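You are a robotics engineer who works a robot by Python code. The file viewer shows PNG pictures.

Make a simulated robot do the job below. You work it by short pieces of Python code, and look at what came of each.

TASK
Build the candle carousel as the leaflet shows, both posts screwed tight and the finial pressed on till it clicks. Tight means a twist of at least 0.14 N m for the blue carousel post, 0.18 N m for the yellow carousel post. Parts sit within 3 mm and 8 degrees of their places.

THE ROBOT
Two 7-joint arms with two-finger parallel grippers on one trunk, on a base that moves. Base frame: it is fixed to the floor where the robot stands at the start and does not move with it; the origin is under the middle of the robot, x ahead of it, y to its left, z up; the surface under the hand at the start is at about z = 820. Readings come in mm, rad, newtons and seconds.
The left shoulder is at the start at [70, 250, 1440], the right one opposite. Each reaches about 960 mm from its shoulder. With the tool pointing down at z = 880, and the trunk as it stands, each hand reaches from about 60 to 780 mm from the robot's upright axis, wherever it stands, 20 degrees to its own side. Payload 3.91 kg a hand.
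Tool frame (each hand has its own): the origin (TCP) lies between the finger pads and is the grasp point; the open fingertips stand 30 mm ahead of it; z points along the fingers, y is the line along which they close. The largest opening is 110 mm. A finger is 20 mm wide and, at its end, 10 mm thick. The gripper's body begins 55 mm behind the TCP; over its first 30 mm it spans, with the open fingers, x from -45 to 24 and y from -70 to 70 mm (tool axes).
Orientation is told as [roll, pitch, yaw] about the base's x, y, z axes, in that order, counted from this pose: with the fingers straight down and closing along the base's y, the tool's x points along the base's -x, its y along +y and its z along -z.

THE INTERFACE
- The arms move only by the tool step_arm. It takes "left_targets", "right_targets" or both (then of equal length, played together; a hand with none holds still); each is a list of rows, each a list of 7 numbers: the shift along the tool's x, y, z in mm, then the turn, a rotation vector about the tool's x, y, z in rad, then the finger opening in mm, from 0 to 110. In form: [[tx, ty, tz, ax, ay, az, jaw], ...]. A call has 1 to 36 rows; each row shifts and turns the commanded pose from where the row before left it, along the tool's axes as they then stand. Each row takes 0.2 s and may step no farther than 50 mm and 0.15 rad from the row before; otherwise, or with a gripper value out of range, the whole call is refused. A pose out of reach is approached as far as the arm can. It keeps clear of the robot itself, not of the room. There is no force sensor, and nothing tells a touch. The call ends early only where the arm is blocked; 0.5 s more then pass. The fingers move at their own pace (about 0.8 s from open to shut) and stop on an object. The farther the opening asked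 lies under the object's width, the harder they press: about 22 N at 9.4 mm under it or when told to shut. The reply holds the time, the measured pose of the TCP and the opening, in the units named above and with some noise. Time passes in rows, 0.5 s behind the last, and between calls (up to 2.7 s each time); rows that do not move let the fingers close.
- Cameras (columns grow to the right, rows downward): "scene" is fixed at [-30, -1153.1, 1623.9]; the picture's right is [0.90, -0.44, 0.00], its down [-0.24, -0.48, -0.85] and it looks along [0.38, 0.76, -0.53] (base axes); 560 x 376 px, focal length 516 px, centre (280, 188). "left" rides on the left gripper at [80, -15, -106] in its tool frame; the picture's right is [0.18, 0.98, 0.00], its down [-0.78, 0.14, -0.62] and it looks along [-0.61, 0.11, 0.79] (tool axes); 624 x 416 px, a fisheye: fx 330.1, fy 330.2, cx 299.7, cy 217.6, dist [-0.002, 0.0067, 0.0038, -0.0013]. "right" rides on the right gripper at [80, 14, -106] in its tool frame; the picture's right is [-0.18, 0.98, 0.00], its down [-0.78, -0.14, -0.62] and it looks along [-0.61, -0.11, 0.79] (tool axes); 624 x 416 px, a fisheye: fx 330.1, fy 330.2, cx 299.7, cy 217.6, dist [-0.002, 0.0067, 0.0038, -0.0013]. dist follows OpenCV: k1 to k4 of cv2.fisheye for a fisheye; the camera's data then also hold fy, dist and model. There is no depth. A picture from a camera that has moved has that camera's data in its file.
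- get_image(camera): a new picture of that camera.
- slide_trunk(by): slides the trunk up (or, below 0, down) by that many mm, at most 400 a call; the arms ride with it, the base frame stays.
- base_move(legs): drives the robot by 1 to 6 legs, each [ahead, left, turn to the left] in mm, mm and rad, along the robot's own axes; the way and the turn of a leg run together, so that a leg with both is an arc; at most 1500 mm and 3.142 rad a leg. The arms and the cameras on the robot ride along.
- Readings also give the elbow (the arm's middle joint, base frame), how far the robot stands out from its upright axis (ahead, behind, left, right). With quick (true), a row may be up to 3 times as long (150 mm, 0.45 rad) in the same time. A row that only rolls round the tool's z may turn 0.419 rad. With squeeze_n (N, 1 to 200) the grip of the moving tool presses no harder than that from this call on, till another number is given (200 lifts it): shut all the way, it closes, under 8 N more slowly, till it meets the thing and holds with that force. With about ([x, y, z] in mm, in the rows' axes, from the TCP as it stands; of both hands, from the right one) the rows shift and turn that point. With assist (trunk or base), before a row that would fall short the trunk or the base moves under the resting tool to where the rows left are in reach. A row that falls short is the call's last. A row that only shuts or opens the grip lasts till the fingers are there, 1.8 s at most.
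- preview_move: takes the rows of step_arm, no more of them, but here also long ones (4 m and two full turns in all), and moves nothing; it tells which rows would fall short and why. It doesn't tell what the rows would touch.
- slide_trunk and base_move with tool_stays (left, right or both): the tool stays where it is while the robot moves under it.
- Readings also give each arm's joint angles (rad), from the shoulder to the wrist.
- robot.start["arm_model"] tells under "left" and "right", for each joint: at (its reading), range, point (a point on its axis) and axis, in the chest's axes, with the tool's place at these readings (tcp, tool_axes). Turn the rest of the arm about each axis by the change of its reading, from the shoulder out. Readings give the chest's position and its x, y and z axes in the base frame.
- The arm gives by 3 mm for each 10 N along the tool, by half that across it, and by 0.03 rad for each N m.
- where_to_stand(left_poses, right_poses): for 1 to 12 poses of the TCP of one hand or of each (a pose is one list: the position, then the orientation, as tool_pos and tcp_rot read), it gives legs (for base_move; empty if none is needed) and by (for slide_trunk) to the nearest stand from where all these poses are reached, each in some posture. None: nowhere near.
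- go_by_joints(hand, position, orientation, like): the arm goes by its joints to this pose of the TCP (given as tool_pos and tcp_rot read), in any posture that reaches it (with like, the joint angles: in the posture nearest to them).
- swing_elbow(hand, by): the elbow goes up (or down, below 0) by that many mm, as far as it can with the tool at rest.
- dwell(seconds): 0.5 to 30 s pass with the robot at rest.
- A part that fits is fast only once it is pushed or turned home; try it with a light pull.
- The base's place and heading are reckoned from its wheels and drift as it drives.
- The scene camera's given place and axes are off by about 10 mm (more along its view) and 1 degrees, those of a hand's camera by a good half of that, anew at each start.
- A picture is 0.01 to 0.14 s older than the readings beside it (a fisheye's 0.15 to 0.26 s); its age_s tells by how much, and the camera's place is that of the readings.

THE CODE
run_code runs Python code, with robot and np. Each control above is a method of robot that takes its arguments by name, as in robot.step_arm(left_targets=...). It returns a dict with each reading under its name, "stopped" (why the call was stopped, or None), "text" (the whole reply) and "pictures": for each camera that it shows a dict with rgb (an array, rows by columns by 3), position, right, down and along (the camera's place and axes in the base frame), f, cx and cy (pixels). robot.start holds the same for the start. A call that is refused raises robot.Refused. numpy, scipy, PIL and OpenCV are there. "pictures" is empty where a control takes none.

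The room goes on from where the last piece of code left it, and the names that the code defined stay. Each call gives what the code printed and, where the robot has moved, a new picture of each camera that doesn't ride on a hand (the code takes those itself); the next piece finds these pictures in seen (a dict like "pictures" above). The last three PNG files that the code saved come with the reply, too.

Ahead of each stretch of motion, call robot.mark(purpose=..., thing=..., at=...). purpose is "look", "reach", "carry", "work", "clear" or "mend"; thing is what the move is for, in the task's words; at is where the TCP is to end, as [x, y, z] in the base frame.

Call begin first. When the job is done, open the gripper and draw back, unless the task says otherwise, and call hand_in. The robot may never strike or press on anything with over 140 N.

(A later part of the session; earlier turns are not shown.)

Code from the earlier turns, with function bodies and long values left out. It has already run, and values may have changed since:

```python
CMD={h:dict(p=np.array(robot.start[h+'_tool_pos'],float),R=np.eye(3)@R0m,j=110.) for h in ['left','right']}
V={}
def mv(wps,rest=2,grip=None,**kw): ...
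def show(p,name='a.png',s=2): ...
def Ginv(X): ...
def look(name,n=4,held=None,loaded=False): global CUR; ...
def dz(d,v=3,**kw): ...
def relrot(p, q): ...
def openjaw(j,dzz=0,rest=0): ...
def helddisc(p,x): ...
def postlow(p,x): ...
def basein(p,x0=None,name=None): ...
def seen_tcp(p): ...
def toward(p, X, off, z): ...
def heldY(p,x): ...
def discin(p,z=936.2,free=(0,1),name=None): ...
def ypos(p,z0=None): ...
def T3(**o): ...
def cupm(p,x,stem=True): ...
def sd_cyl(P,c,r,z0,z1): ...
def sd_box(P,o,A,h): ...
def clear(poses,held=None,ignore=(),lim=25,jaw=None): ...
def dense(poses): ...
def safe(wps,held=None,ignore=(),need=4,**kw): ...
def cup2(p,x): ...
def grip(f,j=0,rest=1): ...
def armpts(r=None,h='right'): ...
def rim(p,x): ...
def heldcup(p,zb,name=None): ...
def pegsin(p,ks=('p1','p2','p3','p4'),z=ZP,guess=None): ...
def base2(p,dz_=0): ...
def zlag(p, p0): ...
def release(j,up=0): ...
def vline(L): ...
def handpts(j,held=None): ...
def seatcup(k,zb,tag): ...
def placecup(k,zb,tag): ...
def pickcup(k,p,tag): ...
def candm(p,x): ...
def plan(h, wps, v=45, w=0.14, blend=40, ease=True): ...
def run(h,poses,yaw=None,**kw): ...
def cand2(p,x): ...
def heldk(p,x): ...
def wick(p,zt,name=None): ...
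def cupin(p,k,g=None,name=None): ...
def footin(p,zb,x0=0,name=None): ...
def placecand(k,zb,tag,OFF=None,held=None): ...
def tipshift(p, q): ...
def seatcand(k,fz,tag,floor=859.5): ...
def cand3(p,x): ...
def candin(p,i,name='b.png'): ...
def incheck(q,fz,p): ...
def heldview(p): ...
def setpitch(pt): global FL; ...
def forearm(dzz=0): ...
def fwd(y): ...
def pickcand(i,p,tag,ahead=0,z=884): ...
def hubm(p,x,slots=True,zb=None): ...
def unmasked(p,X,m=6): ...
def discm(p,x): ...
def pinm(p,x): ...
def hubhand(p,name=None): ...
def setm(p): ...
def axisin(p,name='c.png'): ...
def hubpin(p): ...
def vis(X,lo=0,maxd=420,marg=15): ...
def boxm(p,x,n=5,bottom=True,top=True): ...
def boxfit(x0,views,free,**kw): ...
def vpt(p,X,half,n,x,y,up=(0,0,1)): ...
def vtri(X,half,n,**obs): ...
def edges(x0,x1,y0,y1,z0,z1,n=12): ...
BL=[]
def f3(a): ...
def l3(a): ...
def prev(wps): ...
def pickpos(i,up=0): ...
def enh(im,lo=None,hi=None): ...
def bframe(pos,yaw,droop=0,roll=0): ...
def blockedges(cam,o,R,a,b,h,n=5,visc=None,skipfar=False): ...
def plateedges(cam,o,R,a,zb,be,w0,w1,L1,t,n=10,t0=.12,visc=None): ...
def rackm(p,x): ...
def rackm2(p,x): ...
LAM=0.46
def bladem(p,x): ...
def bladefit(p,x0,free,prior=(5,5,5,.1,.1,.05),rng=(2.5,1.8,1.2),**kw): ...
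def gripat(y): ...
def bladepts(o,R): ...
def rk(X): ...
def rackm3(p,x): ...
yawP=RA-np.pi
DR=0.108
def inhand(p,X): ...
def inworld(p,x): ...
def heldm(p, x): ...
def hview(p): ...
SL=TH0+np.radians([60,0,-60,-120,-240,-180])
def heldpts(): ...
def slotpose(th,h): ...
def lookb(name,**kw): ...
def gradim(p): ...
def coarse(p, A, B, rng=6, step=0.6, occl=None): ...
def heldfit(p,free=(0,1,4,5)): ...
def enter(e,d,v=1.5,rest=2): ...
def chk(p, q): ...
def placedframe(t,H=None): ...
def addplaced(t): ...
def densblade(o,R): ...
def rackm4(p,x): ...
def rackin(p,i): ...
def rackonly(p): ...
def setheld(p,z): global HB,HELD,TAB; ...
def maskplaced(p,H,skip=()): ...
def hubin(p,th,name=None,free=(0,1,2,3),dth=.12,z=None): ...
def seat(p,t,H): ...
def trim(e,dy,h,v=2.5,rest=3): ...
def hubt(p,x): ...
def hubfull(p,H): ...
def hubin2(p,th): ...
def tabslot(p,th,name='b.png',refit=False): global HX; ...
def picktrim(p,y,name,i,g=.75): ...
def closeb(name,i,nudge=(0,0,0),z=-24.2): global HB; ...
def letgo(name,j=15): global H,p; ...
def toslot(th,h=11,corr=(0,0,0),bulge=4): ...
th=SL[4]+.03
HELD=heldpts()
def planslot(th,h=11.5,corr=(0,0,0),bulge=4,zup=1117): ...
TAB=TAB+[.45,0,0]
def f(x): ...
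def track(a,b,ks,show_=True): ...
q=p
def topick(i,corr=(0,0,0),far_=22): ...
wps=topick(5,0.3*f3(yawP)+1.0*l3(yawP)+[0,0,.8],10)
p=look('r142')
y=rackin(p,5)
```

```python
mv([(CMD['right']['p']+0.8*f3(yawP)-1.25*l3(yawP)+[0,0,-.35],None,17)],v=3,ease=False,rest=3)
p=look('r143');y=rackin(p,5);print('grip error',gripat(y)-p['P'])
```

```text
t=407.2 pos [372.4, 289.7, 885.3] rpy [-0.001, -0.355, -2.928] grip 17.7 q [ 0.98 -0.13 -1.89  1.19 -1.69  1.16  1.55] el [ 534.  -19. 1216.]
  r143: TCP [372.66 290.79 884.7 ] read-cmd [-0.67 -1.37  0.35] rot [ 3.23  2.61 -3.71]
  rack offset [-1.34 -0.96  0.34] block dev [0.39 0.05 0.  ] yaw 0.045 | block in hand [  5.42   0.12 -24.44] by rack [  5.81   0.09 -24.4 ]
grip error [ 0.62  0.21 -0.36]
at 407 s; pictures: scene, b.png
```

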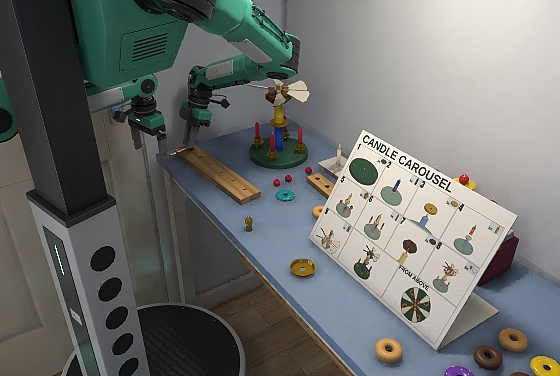

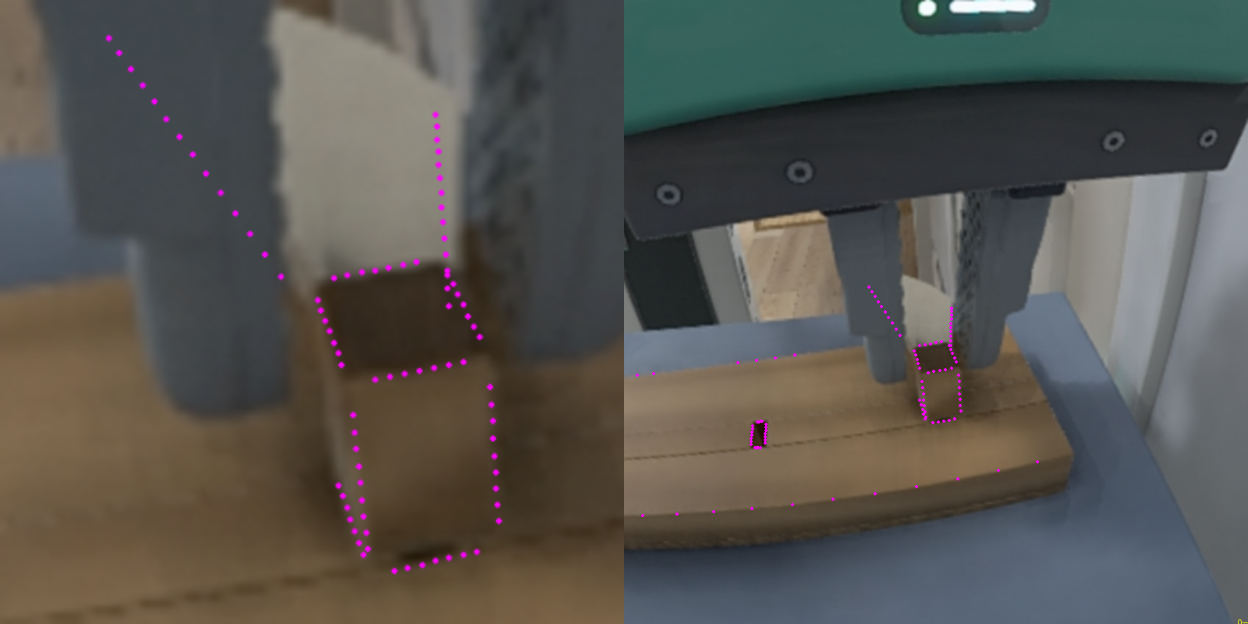

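```python
p=closeb('r144',5,(0,0,0),-24.4)
th=SL[5]+.042
robot.mark(purpose='carry',thing='blade',at=slotpose(th,-13).tolist())
c=CMD['right']['p'].copy()
mv([(c+1.0*f3(yawP)+[0,0,18],None,None)],v=9,ease=False,rest=0)
wps=planslot(th,bulge=-12,zup=1122,corr=np.array([-1.2,0.5,0]))
safe(wps,held=HELD,ignore=('rack',),blend=60,rest=3)
p=lookb('r145');e,dy,H=tabslot(p,th,refit=True);show(p,'a.png')
```

```text
t=408.4 pos [372.7, 289.7, 885.4] rpy [0.001, -0.357, -2.93] grip 11.6 q [ 0.97 -0.13 -1.89  1.18 -1.69  1.16  1.55] el [ 531.  -22. 1217.]
  r144: TCP [372.91 290.48 884.79] read-cmd [-0.31 -1.81  0.49] rot [ 0.7   4.04 -4.51]
  by rack [  5.92  -0.18 -24.26]
  held [4.94, 0.18, -24.4, 0.0, 0.017, 0.017]
  held [  4.96   0.42 -24.4 ] tab [  6.16   0.57 -57.26]
t=409.4 pos [373.5, 289.0, 903.3] rpy [0.001, -0.356, -2.929] grip 11.6 q [ 1.   -0.12 -1.88  1.24 -1.68  1.18  1.58] el [ 543.  -23. 1222.]
  clearances {'pin': 14.0, 'hub': 10.3, 'blades': 7.1}
t=412.7 pos [612.0, 165.7, 1091.9] rpy [0.007, -0.468, -3.055] grip 11.6 q [ 1.27  0.38 -1.59  1.45 -1.37  1.5   1.36] el [ 650. -188. 1331.]
  r145: TCP [ 610.58  166.16 1093.21] read-cmd [ 2.73 -1.15 -3.58] rot [-3.35 -1.15 -0.96]
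  hub [ 623.71  169.29 1027.35] -174.0 tip fwd 1.1 right -0.6 held [5.268, 0.187, -24.4, 0.0, 0.008, -0.014] | err fwd 2.89 left -1.81 height 9.11 yaw 0.016 tilt [0.001, -0.009]
at 413 s; pictures: scene, c.png, b.png, a.png
```

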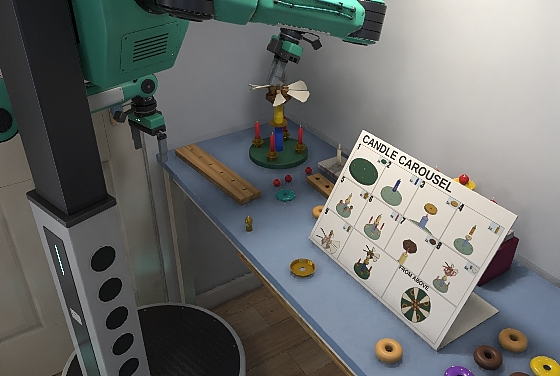

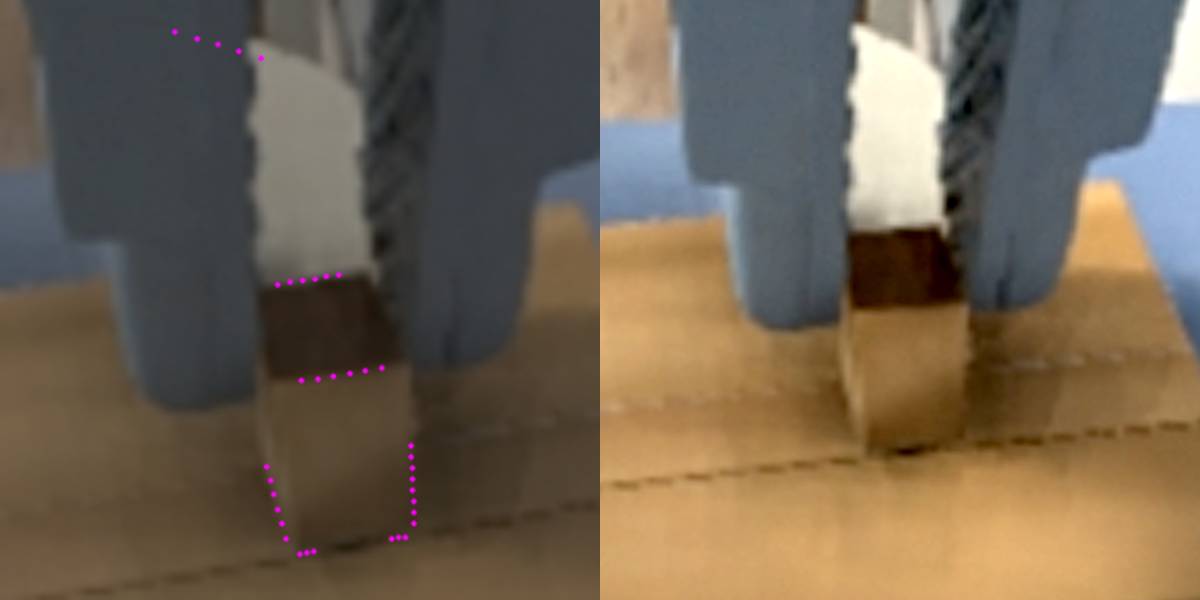

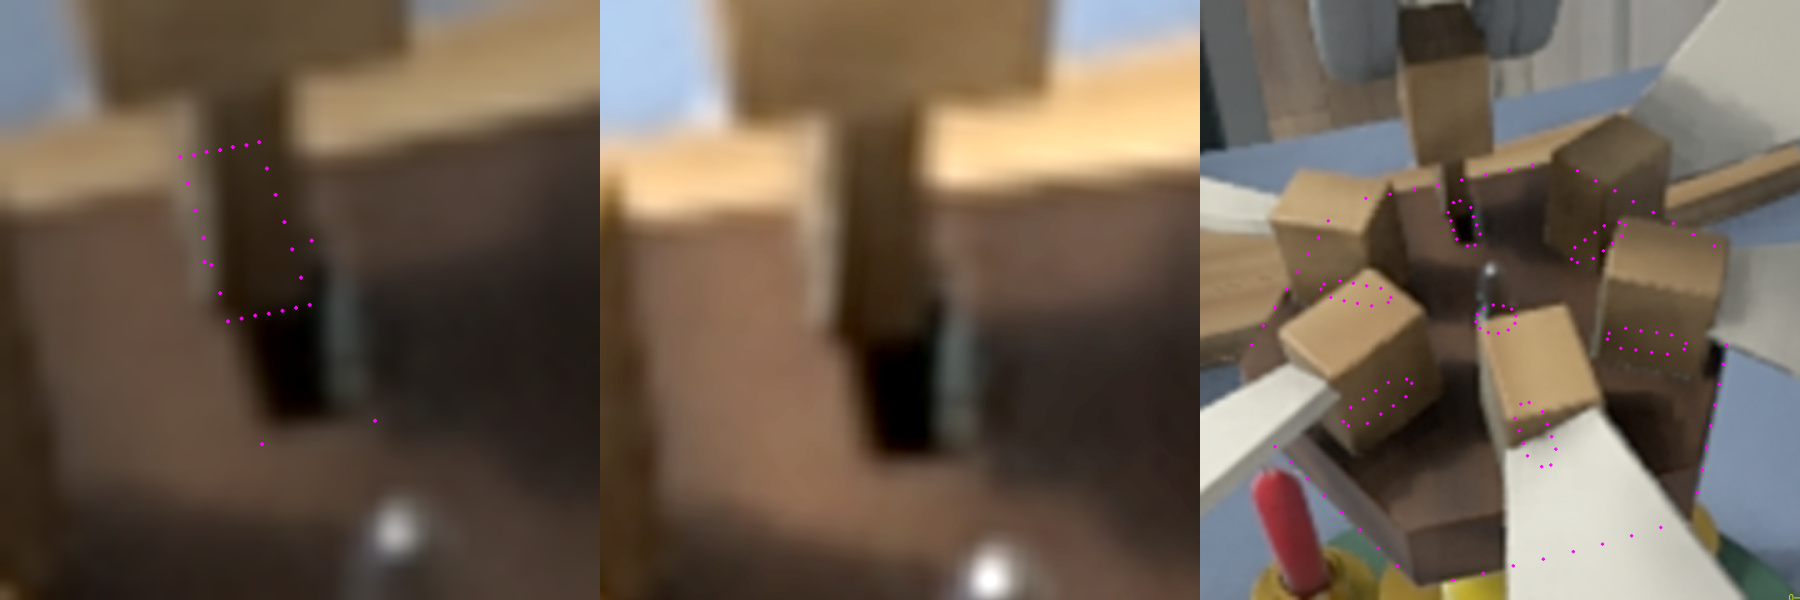

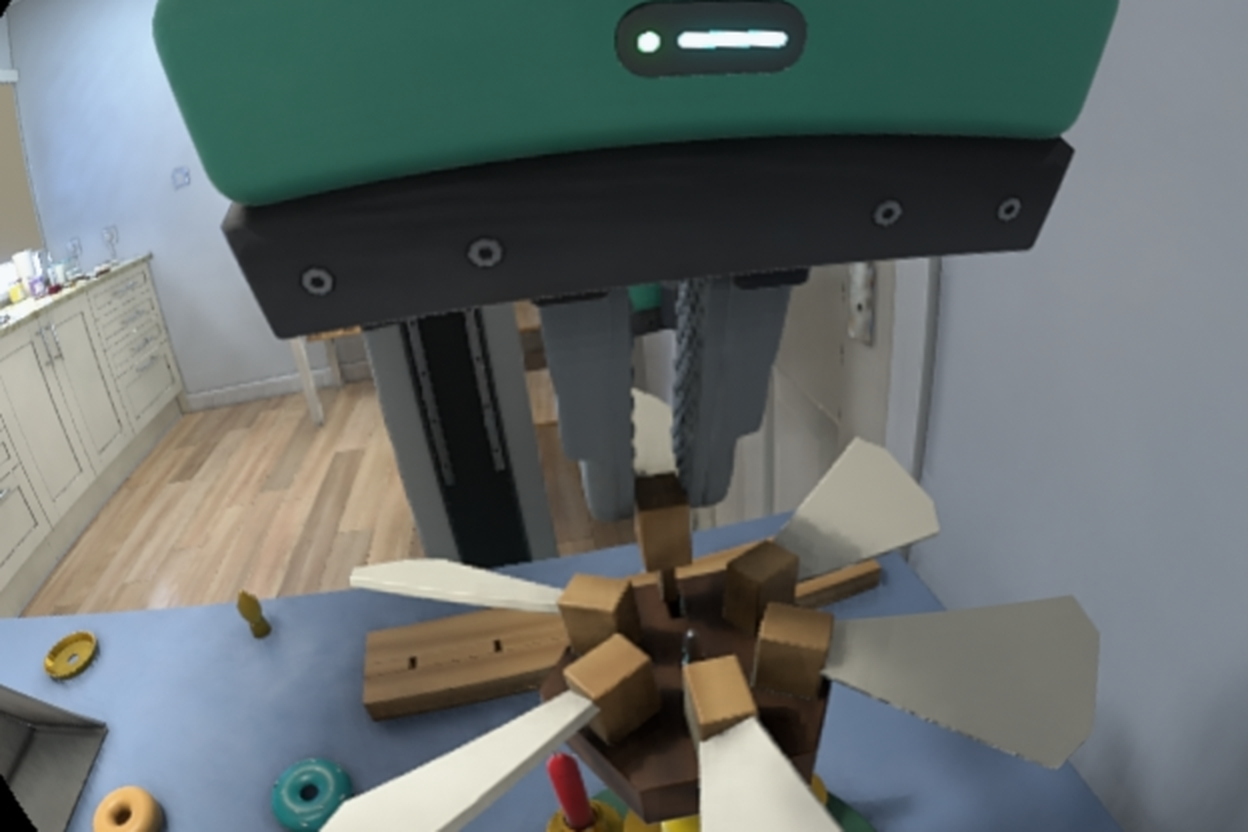

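```python
trim(e*[.85,.8,1],dy*.5,3.2)
p=lookb('r146');e,dy,H=tabslot(p,th)
```

```text
t=414.1 pos [606.2, 167.2, 1090.1] rpy [0.004, -0.468, -3.046] grip 11.6 q [ 1.27  0.37 -1.6   1.45 -1.38  1.5   1.36] el [ 648. -187. 1327.]
  r146: TCP [ 605.73  167.93 1090.16] read-cmd [-0.4  -0.38  0.45] rot [-1.82 -0.52  0.46]
  hub [ 623.93  168.12 1028.79] -175.0 tip fwd 0.7 right -2.0 held [5.268, 0.187, -24.4, 0.0, 0.008, -0.014] | err fwd -1.88 left 1.24 height 4.47 yaw -0.010 tilt [0.001, -0.01]
at 414 s; pictures: scene, b.png
```

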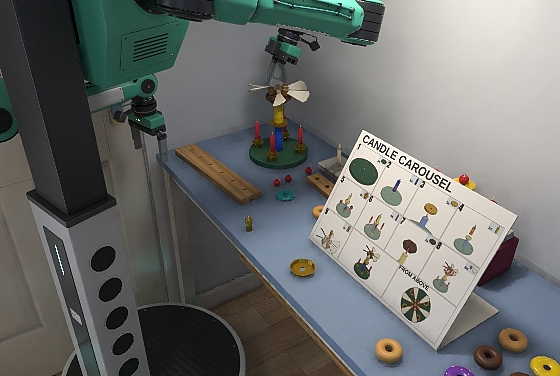

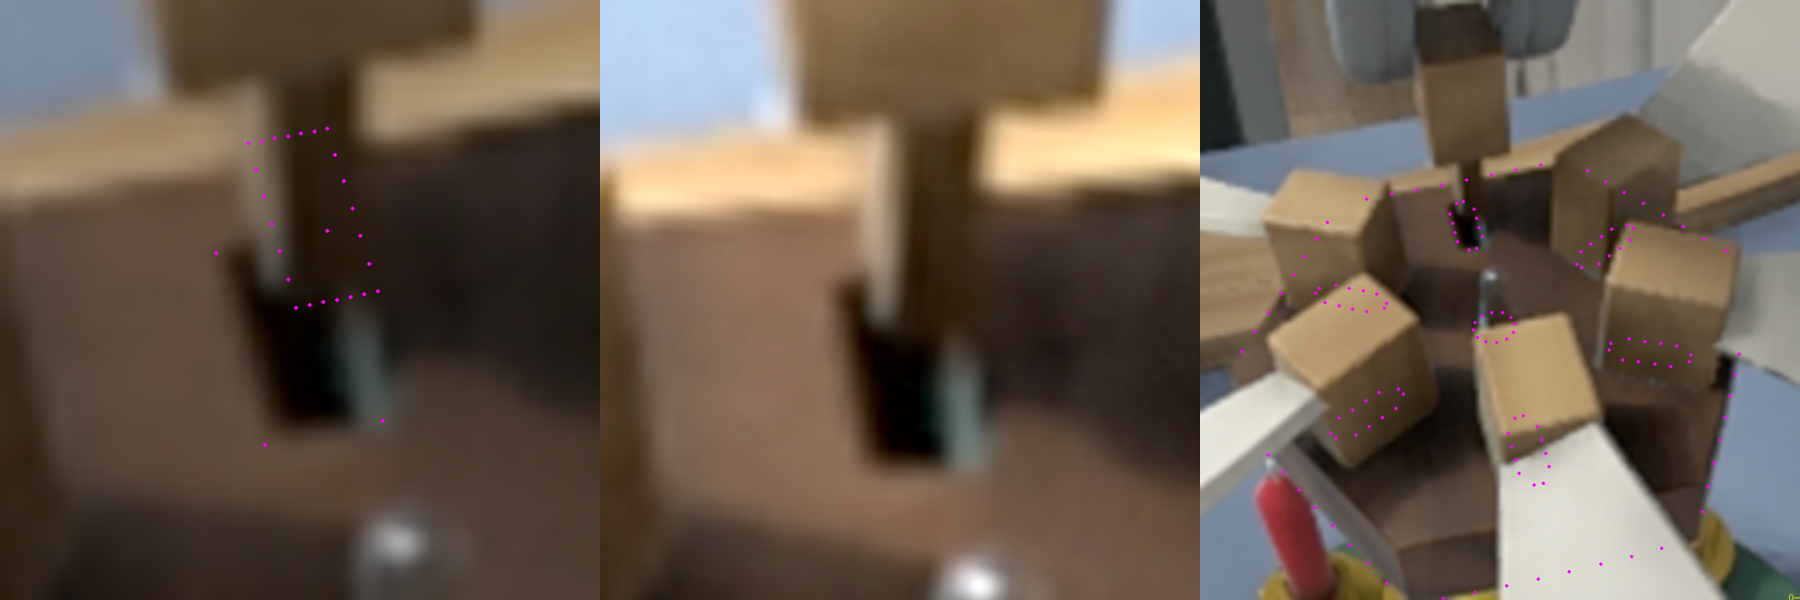

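```python
c=CMD['right']['p'].copy()
mv([(c-0.9*f3(th)+0.45*l3(th)+[0,0,-2.8],None,None)],v=1.5,ease=False,rest=3);q=p
p=lookb('r147');e,dy,H=tabslot(p,th);track(q,p,(-1,-2,3,2,1),False)
```

```text
t=415.2 pos [607.8, 166.6, 1086.6] rpy [0.004, -0.468, -3.046] grip 11.6 q [ 1.26  0.37 -1.6   1.45 -1.38  1.49  1.35] el [ 649. -187. 1328.]
  r147: TCP [ 606.99  166.85 1086.92] read-cmd [ 0.05 -1.38 -0.17] rot [-2.39 -1.09  0.32]
  hub [ 624.61  169.54 1027.7 ] -174.1 tip fwd 0.1 right 1.2 held [5.268, 0.187, -24.4, 0.0, 0.008, -0.014] | err fwd -1.53 left -0.93 height 2.04 yaw 0.005 tilt [0.001, -0.01]
  hub against hand: shift [-0.1  -1.58  2.8 ] turn [-0.21  0.48  0.03] res 0.22 commanded [ 0.94 -0.37 -2.8 ]
at 415 s; pictures: scene, b.png
```

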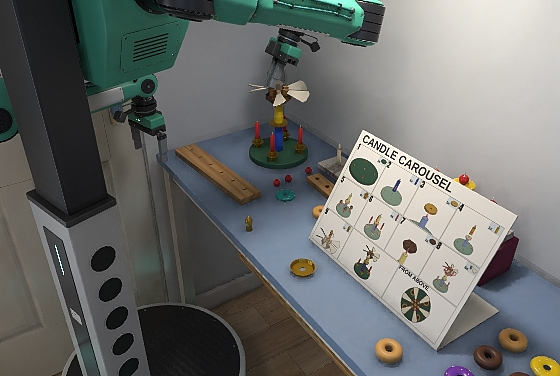

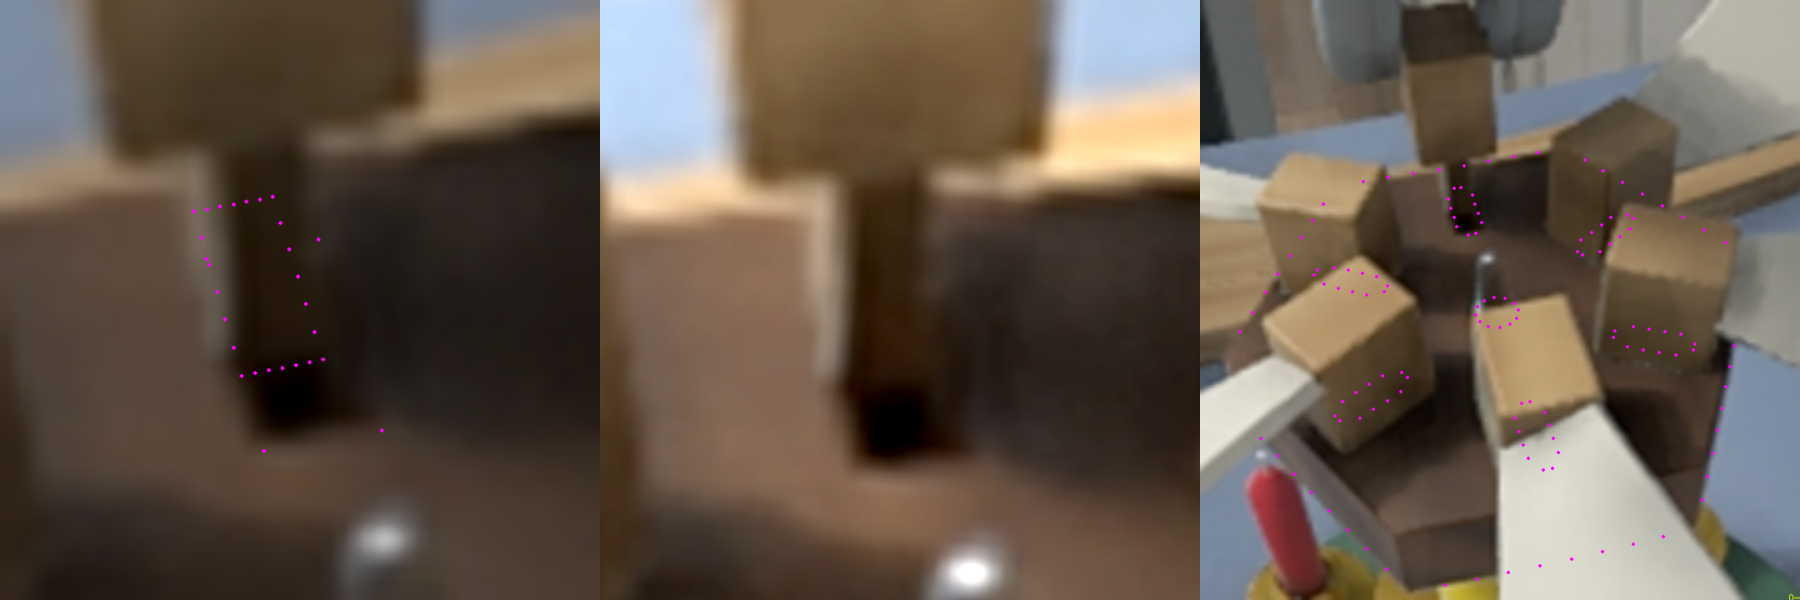

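```python
c=CMD['right']['p'].copy()
mv([(c-0.45*f3(th)-0.3*l3(th)+[0,0,-1.2],None,None)],v=1.5,ease=False,rest=3);q=p
p=lookb('r148');e,dy,H=tabslot(p,th);track(q,p,(-1,-2,3,2,1),False)
```

```text
t=416.1 pos [606.9, 167.6, 1085.9] rpy [0.004, -0.468, -3.046] grip 11.6 q [ 1.26  0.37 -1.6   1.45 -1.38  1.49  1.35] el [ 648. -186. 1324.]
  r148: TCP [ 606.86  167.47 1086.15] read-cmd [-0.72 -0.98  0.42] rot [-1.6  -0.3  -0.01]
  hub [ 623.87  169.32 1027.56] -174.3 tip fwd 0.7 right 0.1 held [5.268, 0.187, -24.4, 0.0, 0.008, -0.014] | err fwd -0.86 left -0.23 height 1.68 yaw 0.001 tilt [0.001, -0.011]
  hub against hand: shift [0.51 0.6  0.61] turn [ 0.24  0.38 -0.29] res 0.14 commanded [ 0.42  0.34 -1.2 ]
at 416 s; pictures: scene, b.png
```

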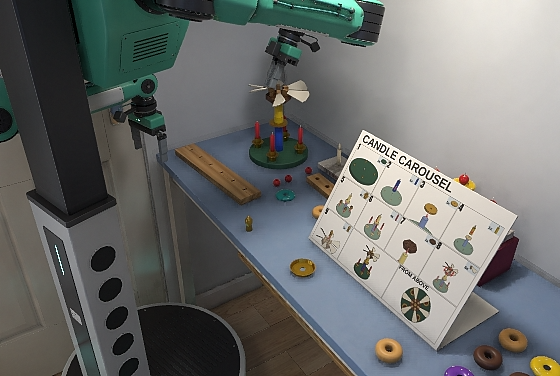

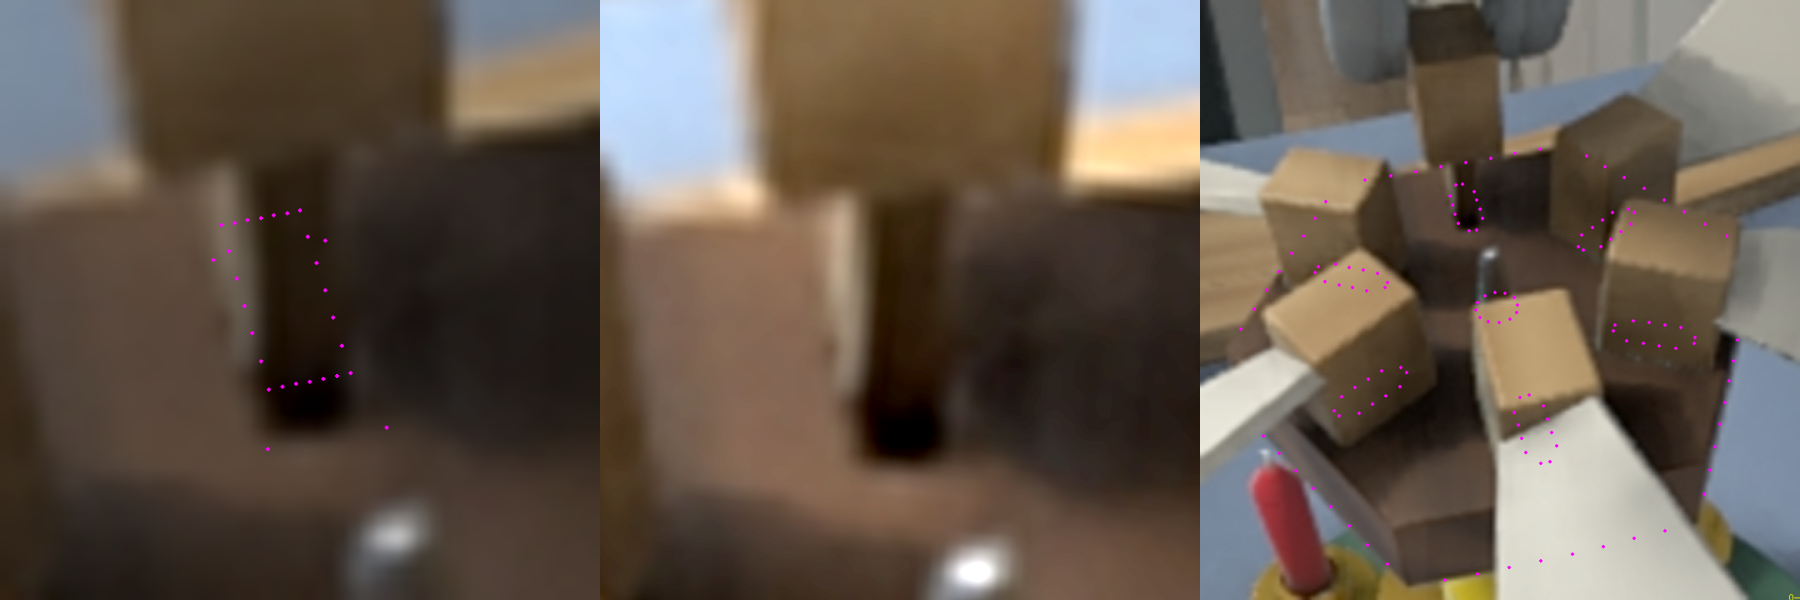

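```python
c=CMD['right']['p'].copy();s=-0.35*f3(th)
mv([(c+s+[0,0,-.5],None,None),(c+s+[0,0,-3.6],None,None)],v=1.,ease=False,rest=2,blend=.05);q=p
p=lookb('r149');e,dy,H=tabslot(p,th);track(q,p,(-1,-2,3,2,1))
```

```text
t=417.4 pos [608.6, 168.6, 1086.2] rpy [0.004, -0.468, -3.044] grip 11.6 q [ 1.26  0.36 -1.6   1.44 -1.38  1.49  1.35] el [ 648. -186. 1328.]
  r149: TCP [ 607.65  168.71 1084.86] read-cmd [-0.09  0.72  3.68] rot [-1.88  0.16  1.5 ]
  hub [ 624.24  169.58 1027.95] -175.0 tip fwd 2.9 right 0.5 held [5.268, 0.187, -24.4, 0.0, 0.008, -0.014] | err fwd -0.40 left 0.40 height 0.87 yaw -0.012 tilt [0.002, -0.01]
  hub against hand: shift [0.7  1.04 1.35] turn [ 0.14  1.8  -0.62] res 0.19 commanded [ 0.35  0.03 -3.6 ]
at 417 s; pictures: scene, b.png, a.png
```

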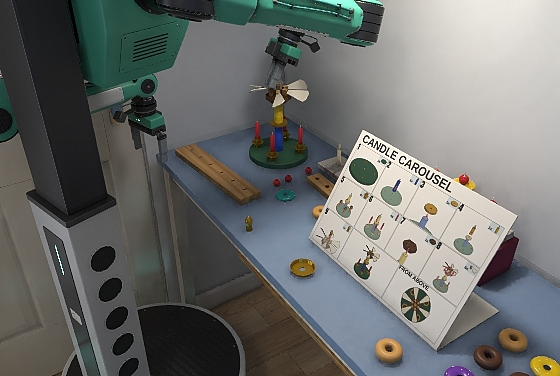

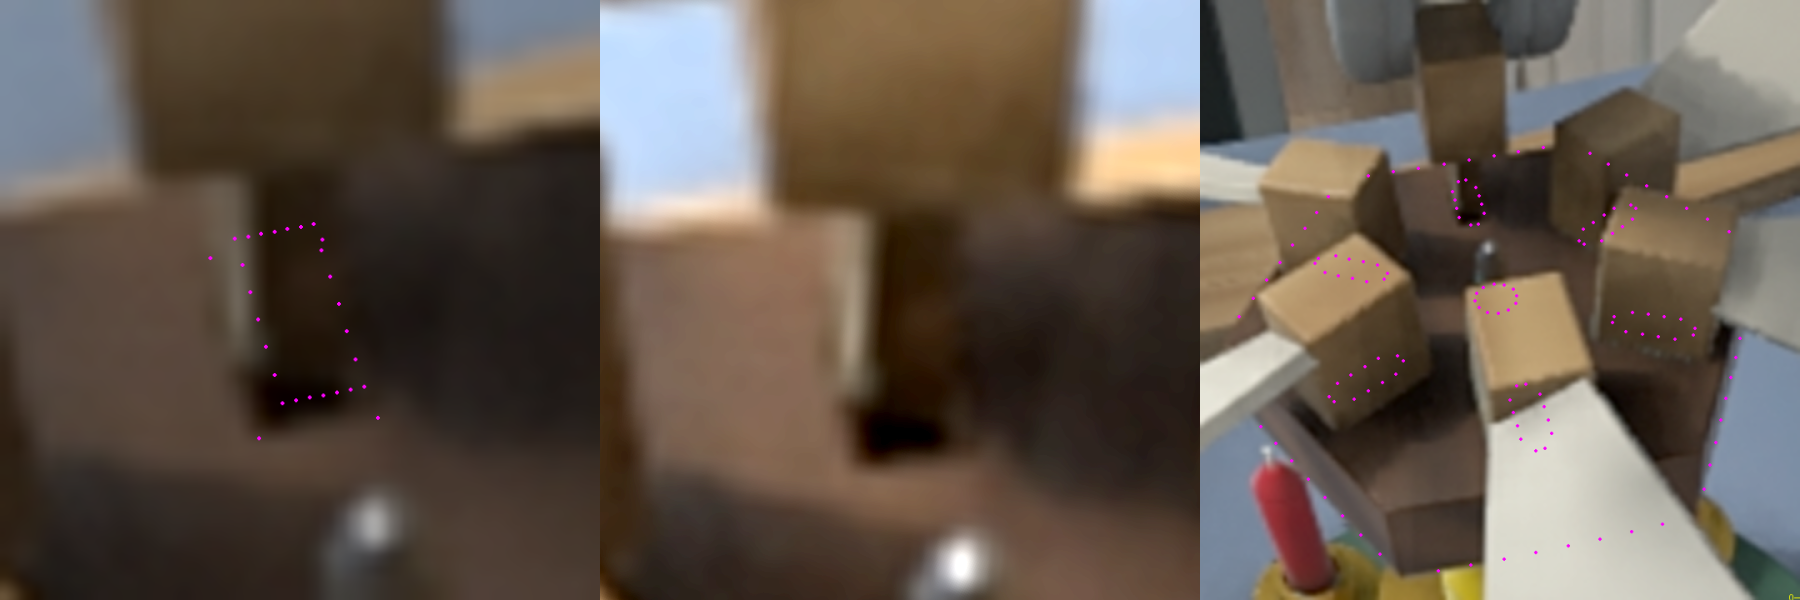

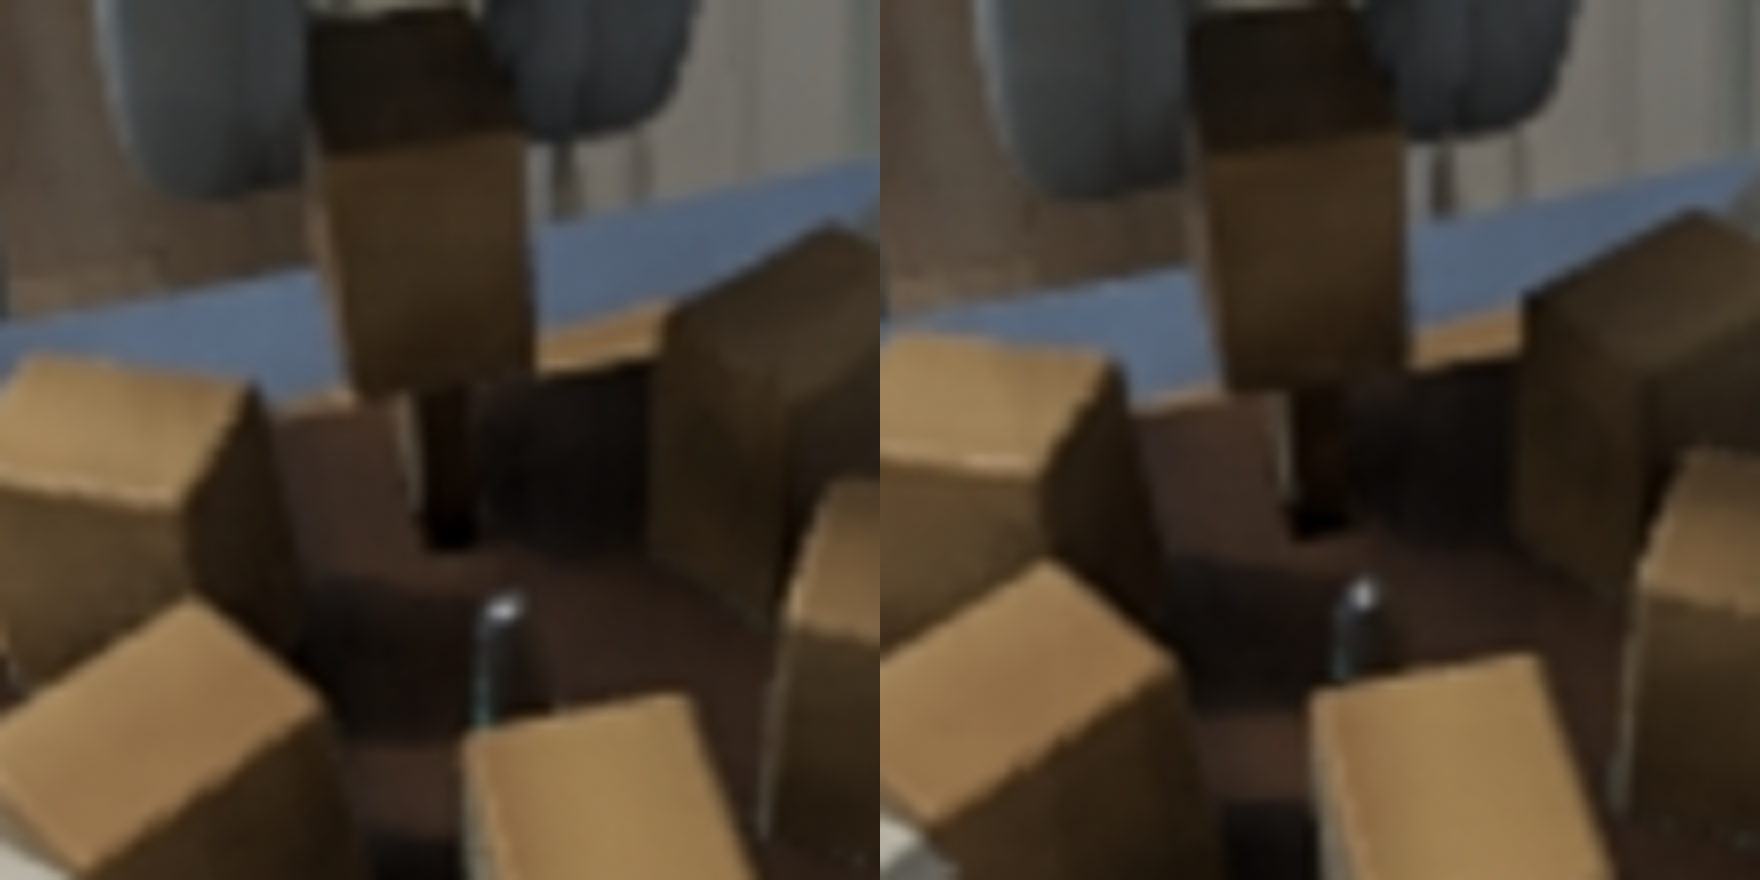

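```python
c=CMD['right']['p'].copy();s=-1.2*f3(th)+0.25*l3(th)
mv([(c+[0,0,2.4],None,None),(c+s+[0,0,2.6],None,None)],v=1.5,ease=False,rest=3,blend=.1);q=p
p=lookb('r150');e,dy,H=tabslot(p,th);track(V['r148'],p,(-1,-2,3,2,1))
```

```text
t=418.7 pos [608.8, 167.8, 1086.1] rpy [0.004, -0.468, -3.046] grip 11.6 q [ 1.26  0.37 -1.6   1.44 -1.38  1.49  1.34] el [ 648. -187. 1326.]
  r150: TCP [ 608.71  167.71 1085.2 ] read-cmd [-0.32 -0.48  0.5 ] rot [-2.67 -0.48  0.03]
  hub [ 624.3   169.19 1027.1 ] -174.5 tip fwd 0.1 right 0.8 held [5.268, 0.187, -24.4, 0.0, 0.008, -0.014] | err fwd 0.60 left -0.12 height 0.94 yaw -0.002 tilt [0.001, -0.01]
  hub against hand: shift [1.5  0.37 0.54] turn [ 0.01 -0.43 -0.15] res 0.11 commanded [ 1.57 -0.11 -1.  ]
at 419 s; pictures: scene, b.png, a.png
```

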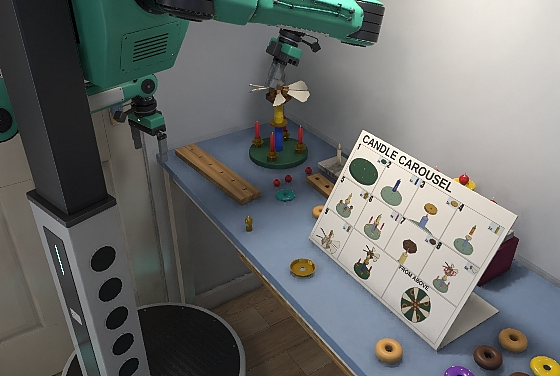

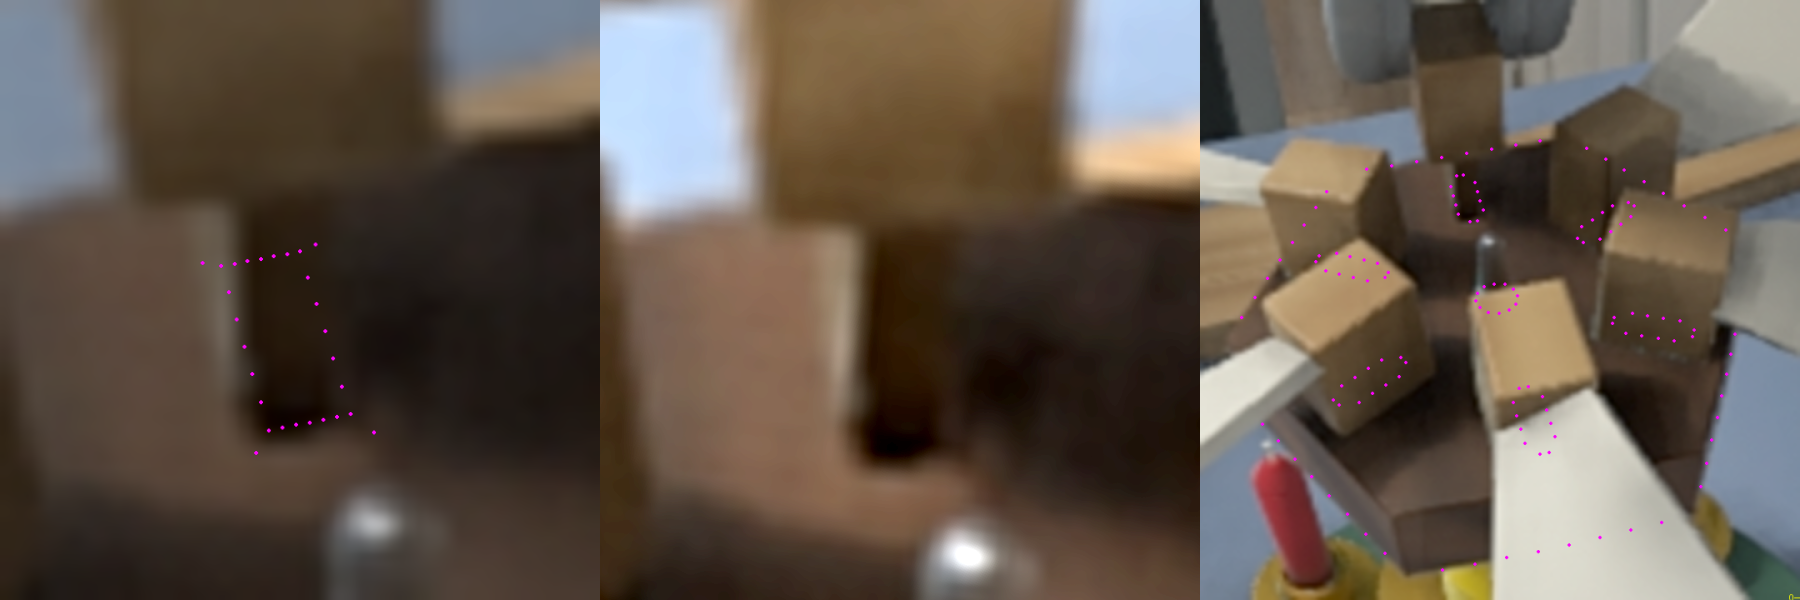

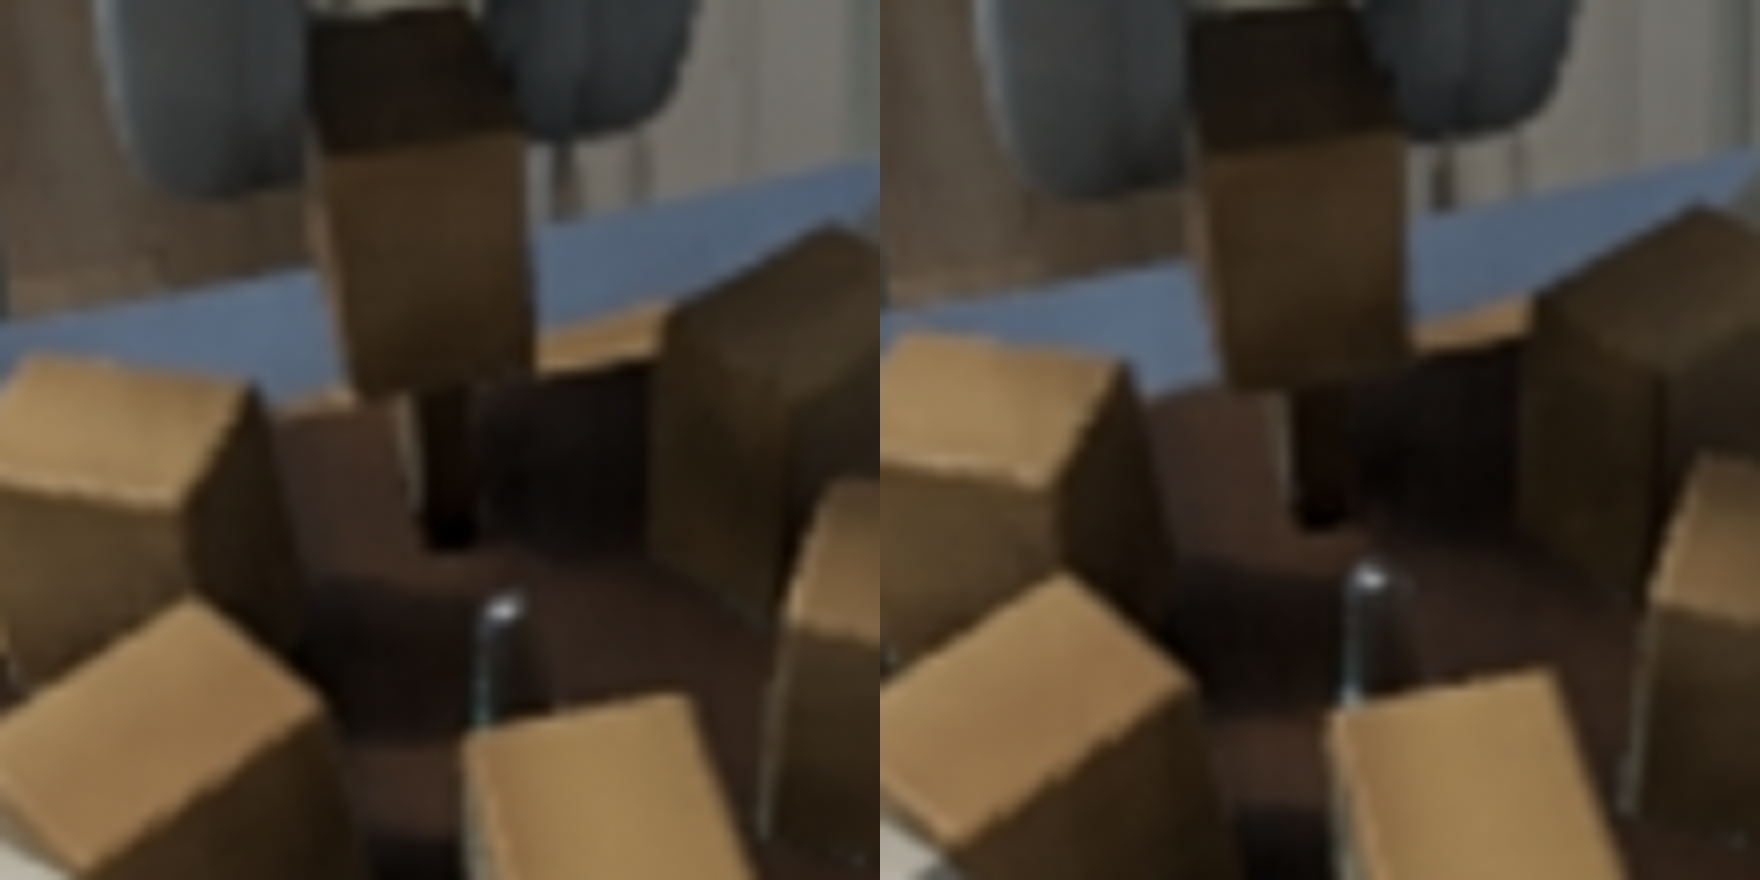

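```python
dz(-3.5,v=1.,rest=2);q=p
p=lookb('r151');e,dy,H=tabslot(p,th,None);track(q,p,(-1,-2,3,2,1))
```

```text
t=420.0 pos [610.4, 165.6, 1082.5] rpy [0.004, -0.467, -3.046] grip 11.6 q [ 1.26  0.37 -1.6   1.44 -1.38  1.49  1.34] el [ 647. -187. 1323.]
  r151: TCP [ 609.08  167.09 1081.77] read-cmd [ 0.2  -1.35  0.6 ] rot [-1.58 -3.09  1.17]
  hub [ 624.22  168.73 1028.25] -172.3 tip fwd 0.5 right 0.1 held [5.268, 0.187, -24.4, 0.0, 0.008, -0.014] | err fwd 1.16 left 0.52 height -3.48 yaw 0.035 tilt [-0.001, -0.01]
  hub against hand: shift [ 0.15 -0.03  4.43] turn [0.75 0.54 2.33] res 0.2 commanded [ 0.   0.  -3.5]
at 420 s; pictures: scene, a.png
```

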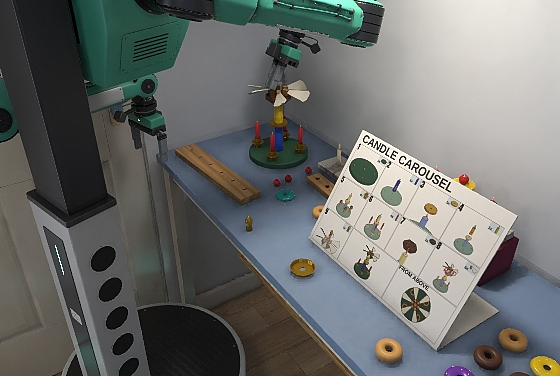

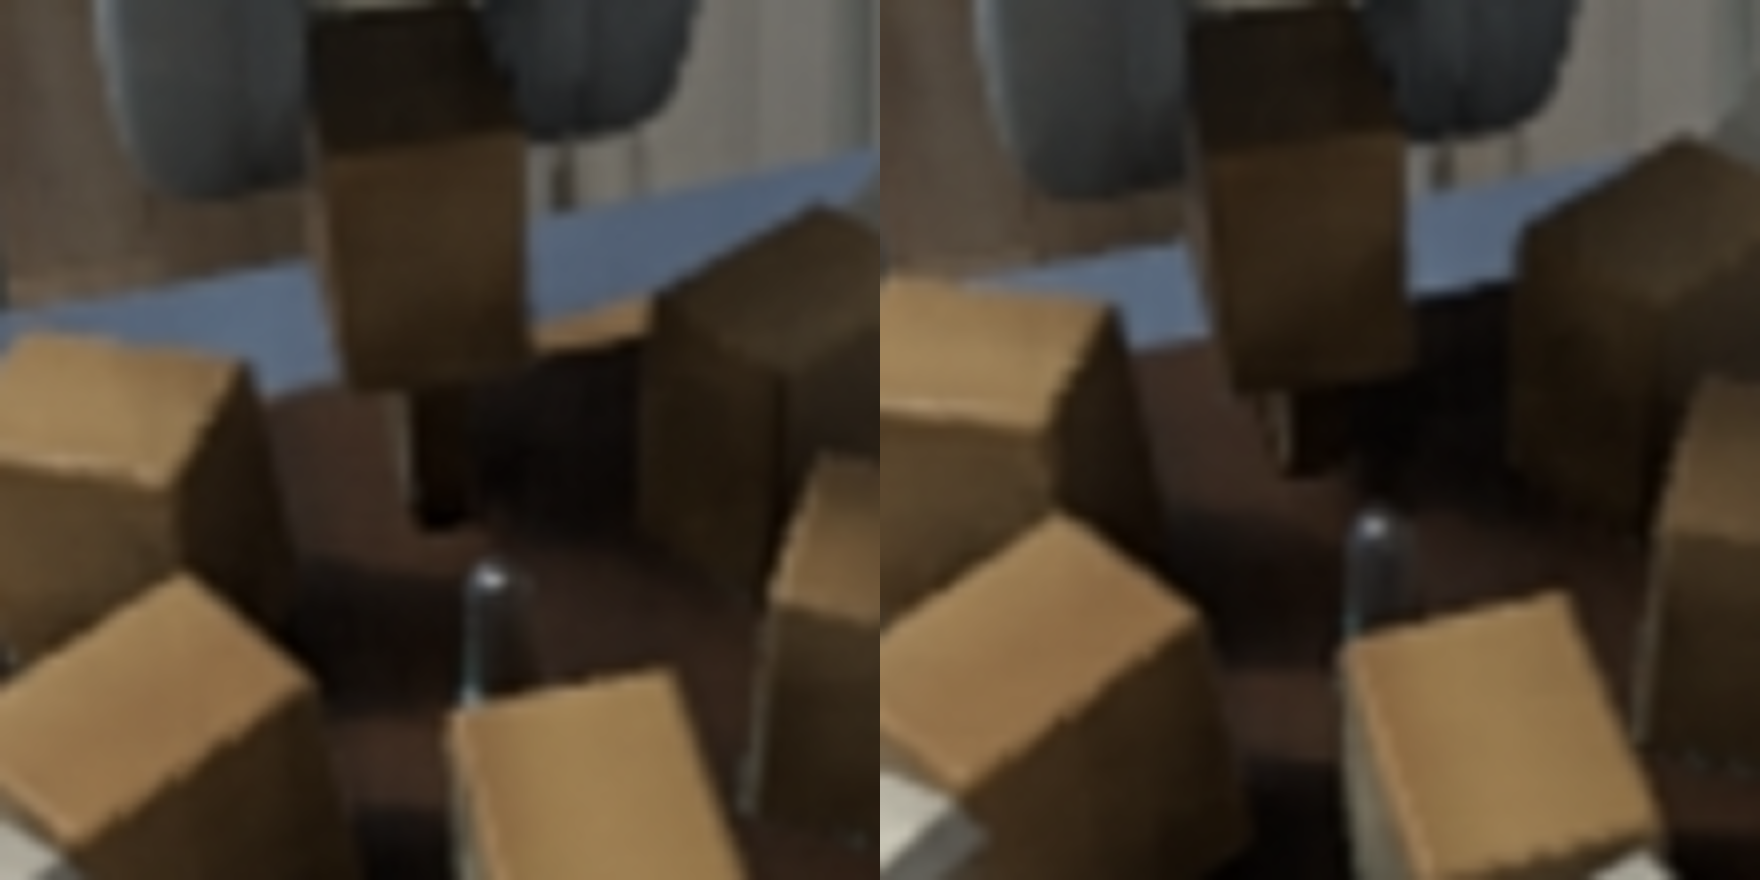

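```python
c=CMD['right']['p'].copy();yw=CMD['right']['yaw'];s=-(1.5-.035*TAB[0])*l3(th)+0.3*f3(th)
mv([(c+s+[0,0,-3.5],yw-.035,None)],v=1.2,ease=False,rest=2);q=p
p=lookb('r152');e,dy,H=tabslot(p,th,None);track(q,p,(-1,-2,3,2,1))
```

```text
t=421.3 pos [608.8, 168.9, 1078.6] rpy [0.004, -0.471, -3.081] grip 11.6 q [ 1.25  0.37 -1.6   1.44 -1.39  1.47  1.37] el [ 649. -184. 1321.]
  r152: TCP [ 608.25  169.23 1078.08] read-cmd [-0.38 -0.09  0.34] rot [-1.24  1.39 -1.22]
  hub [ 624.09  169.35 1027.62] -175.9 tip fwd -0.2 right 0.7 held [5.268, 0.187, -24.4, 0.0, 0.008, -0.014] | err fwd 0.37 left 1.00 height -6.81 yaw 0.009 tilt [0.003, -0.011]
  hub against hand: shift [-0.63  0.89  3.16] turn [-0.32 -0.08 -1.95] res 0.18 commanded [-0.42  1.25 -3.5 ]
at 421 s; pictures: scene, a.png
```

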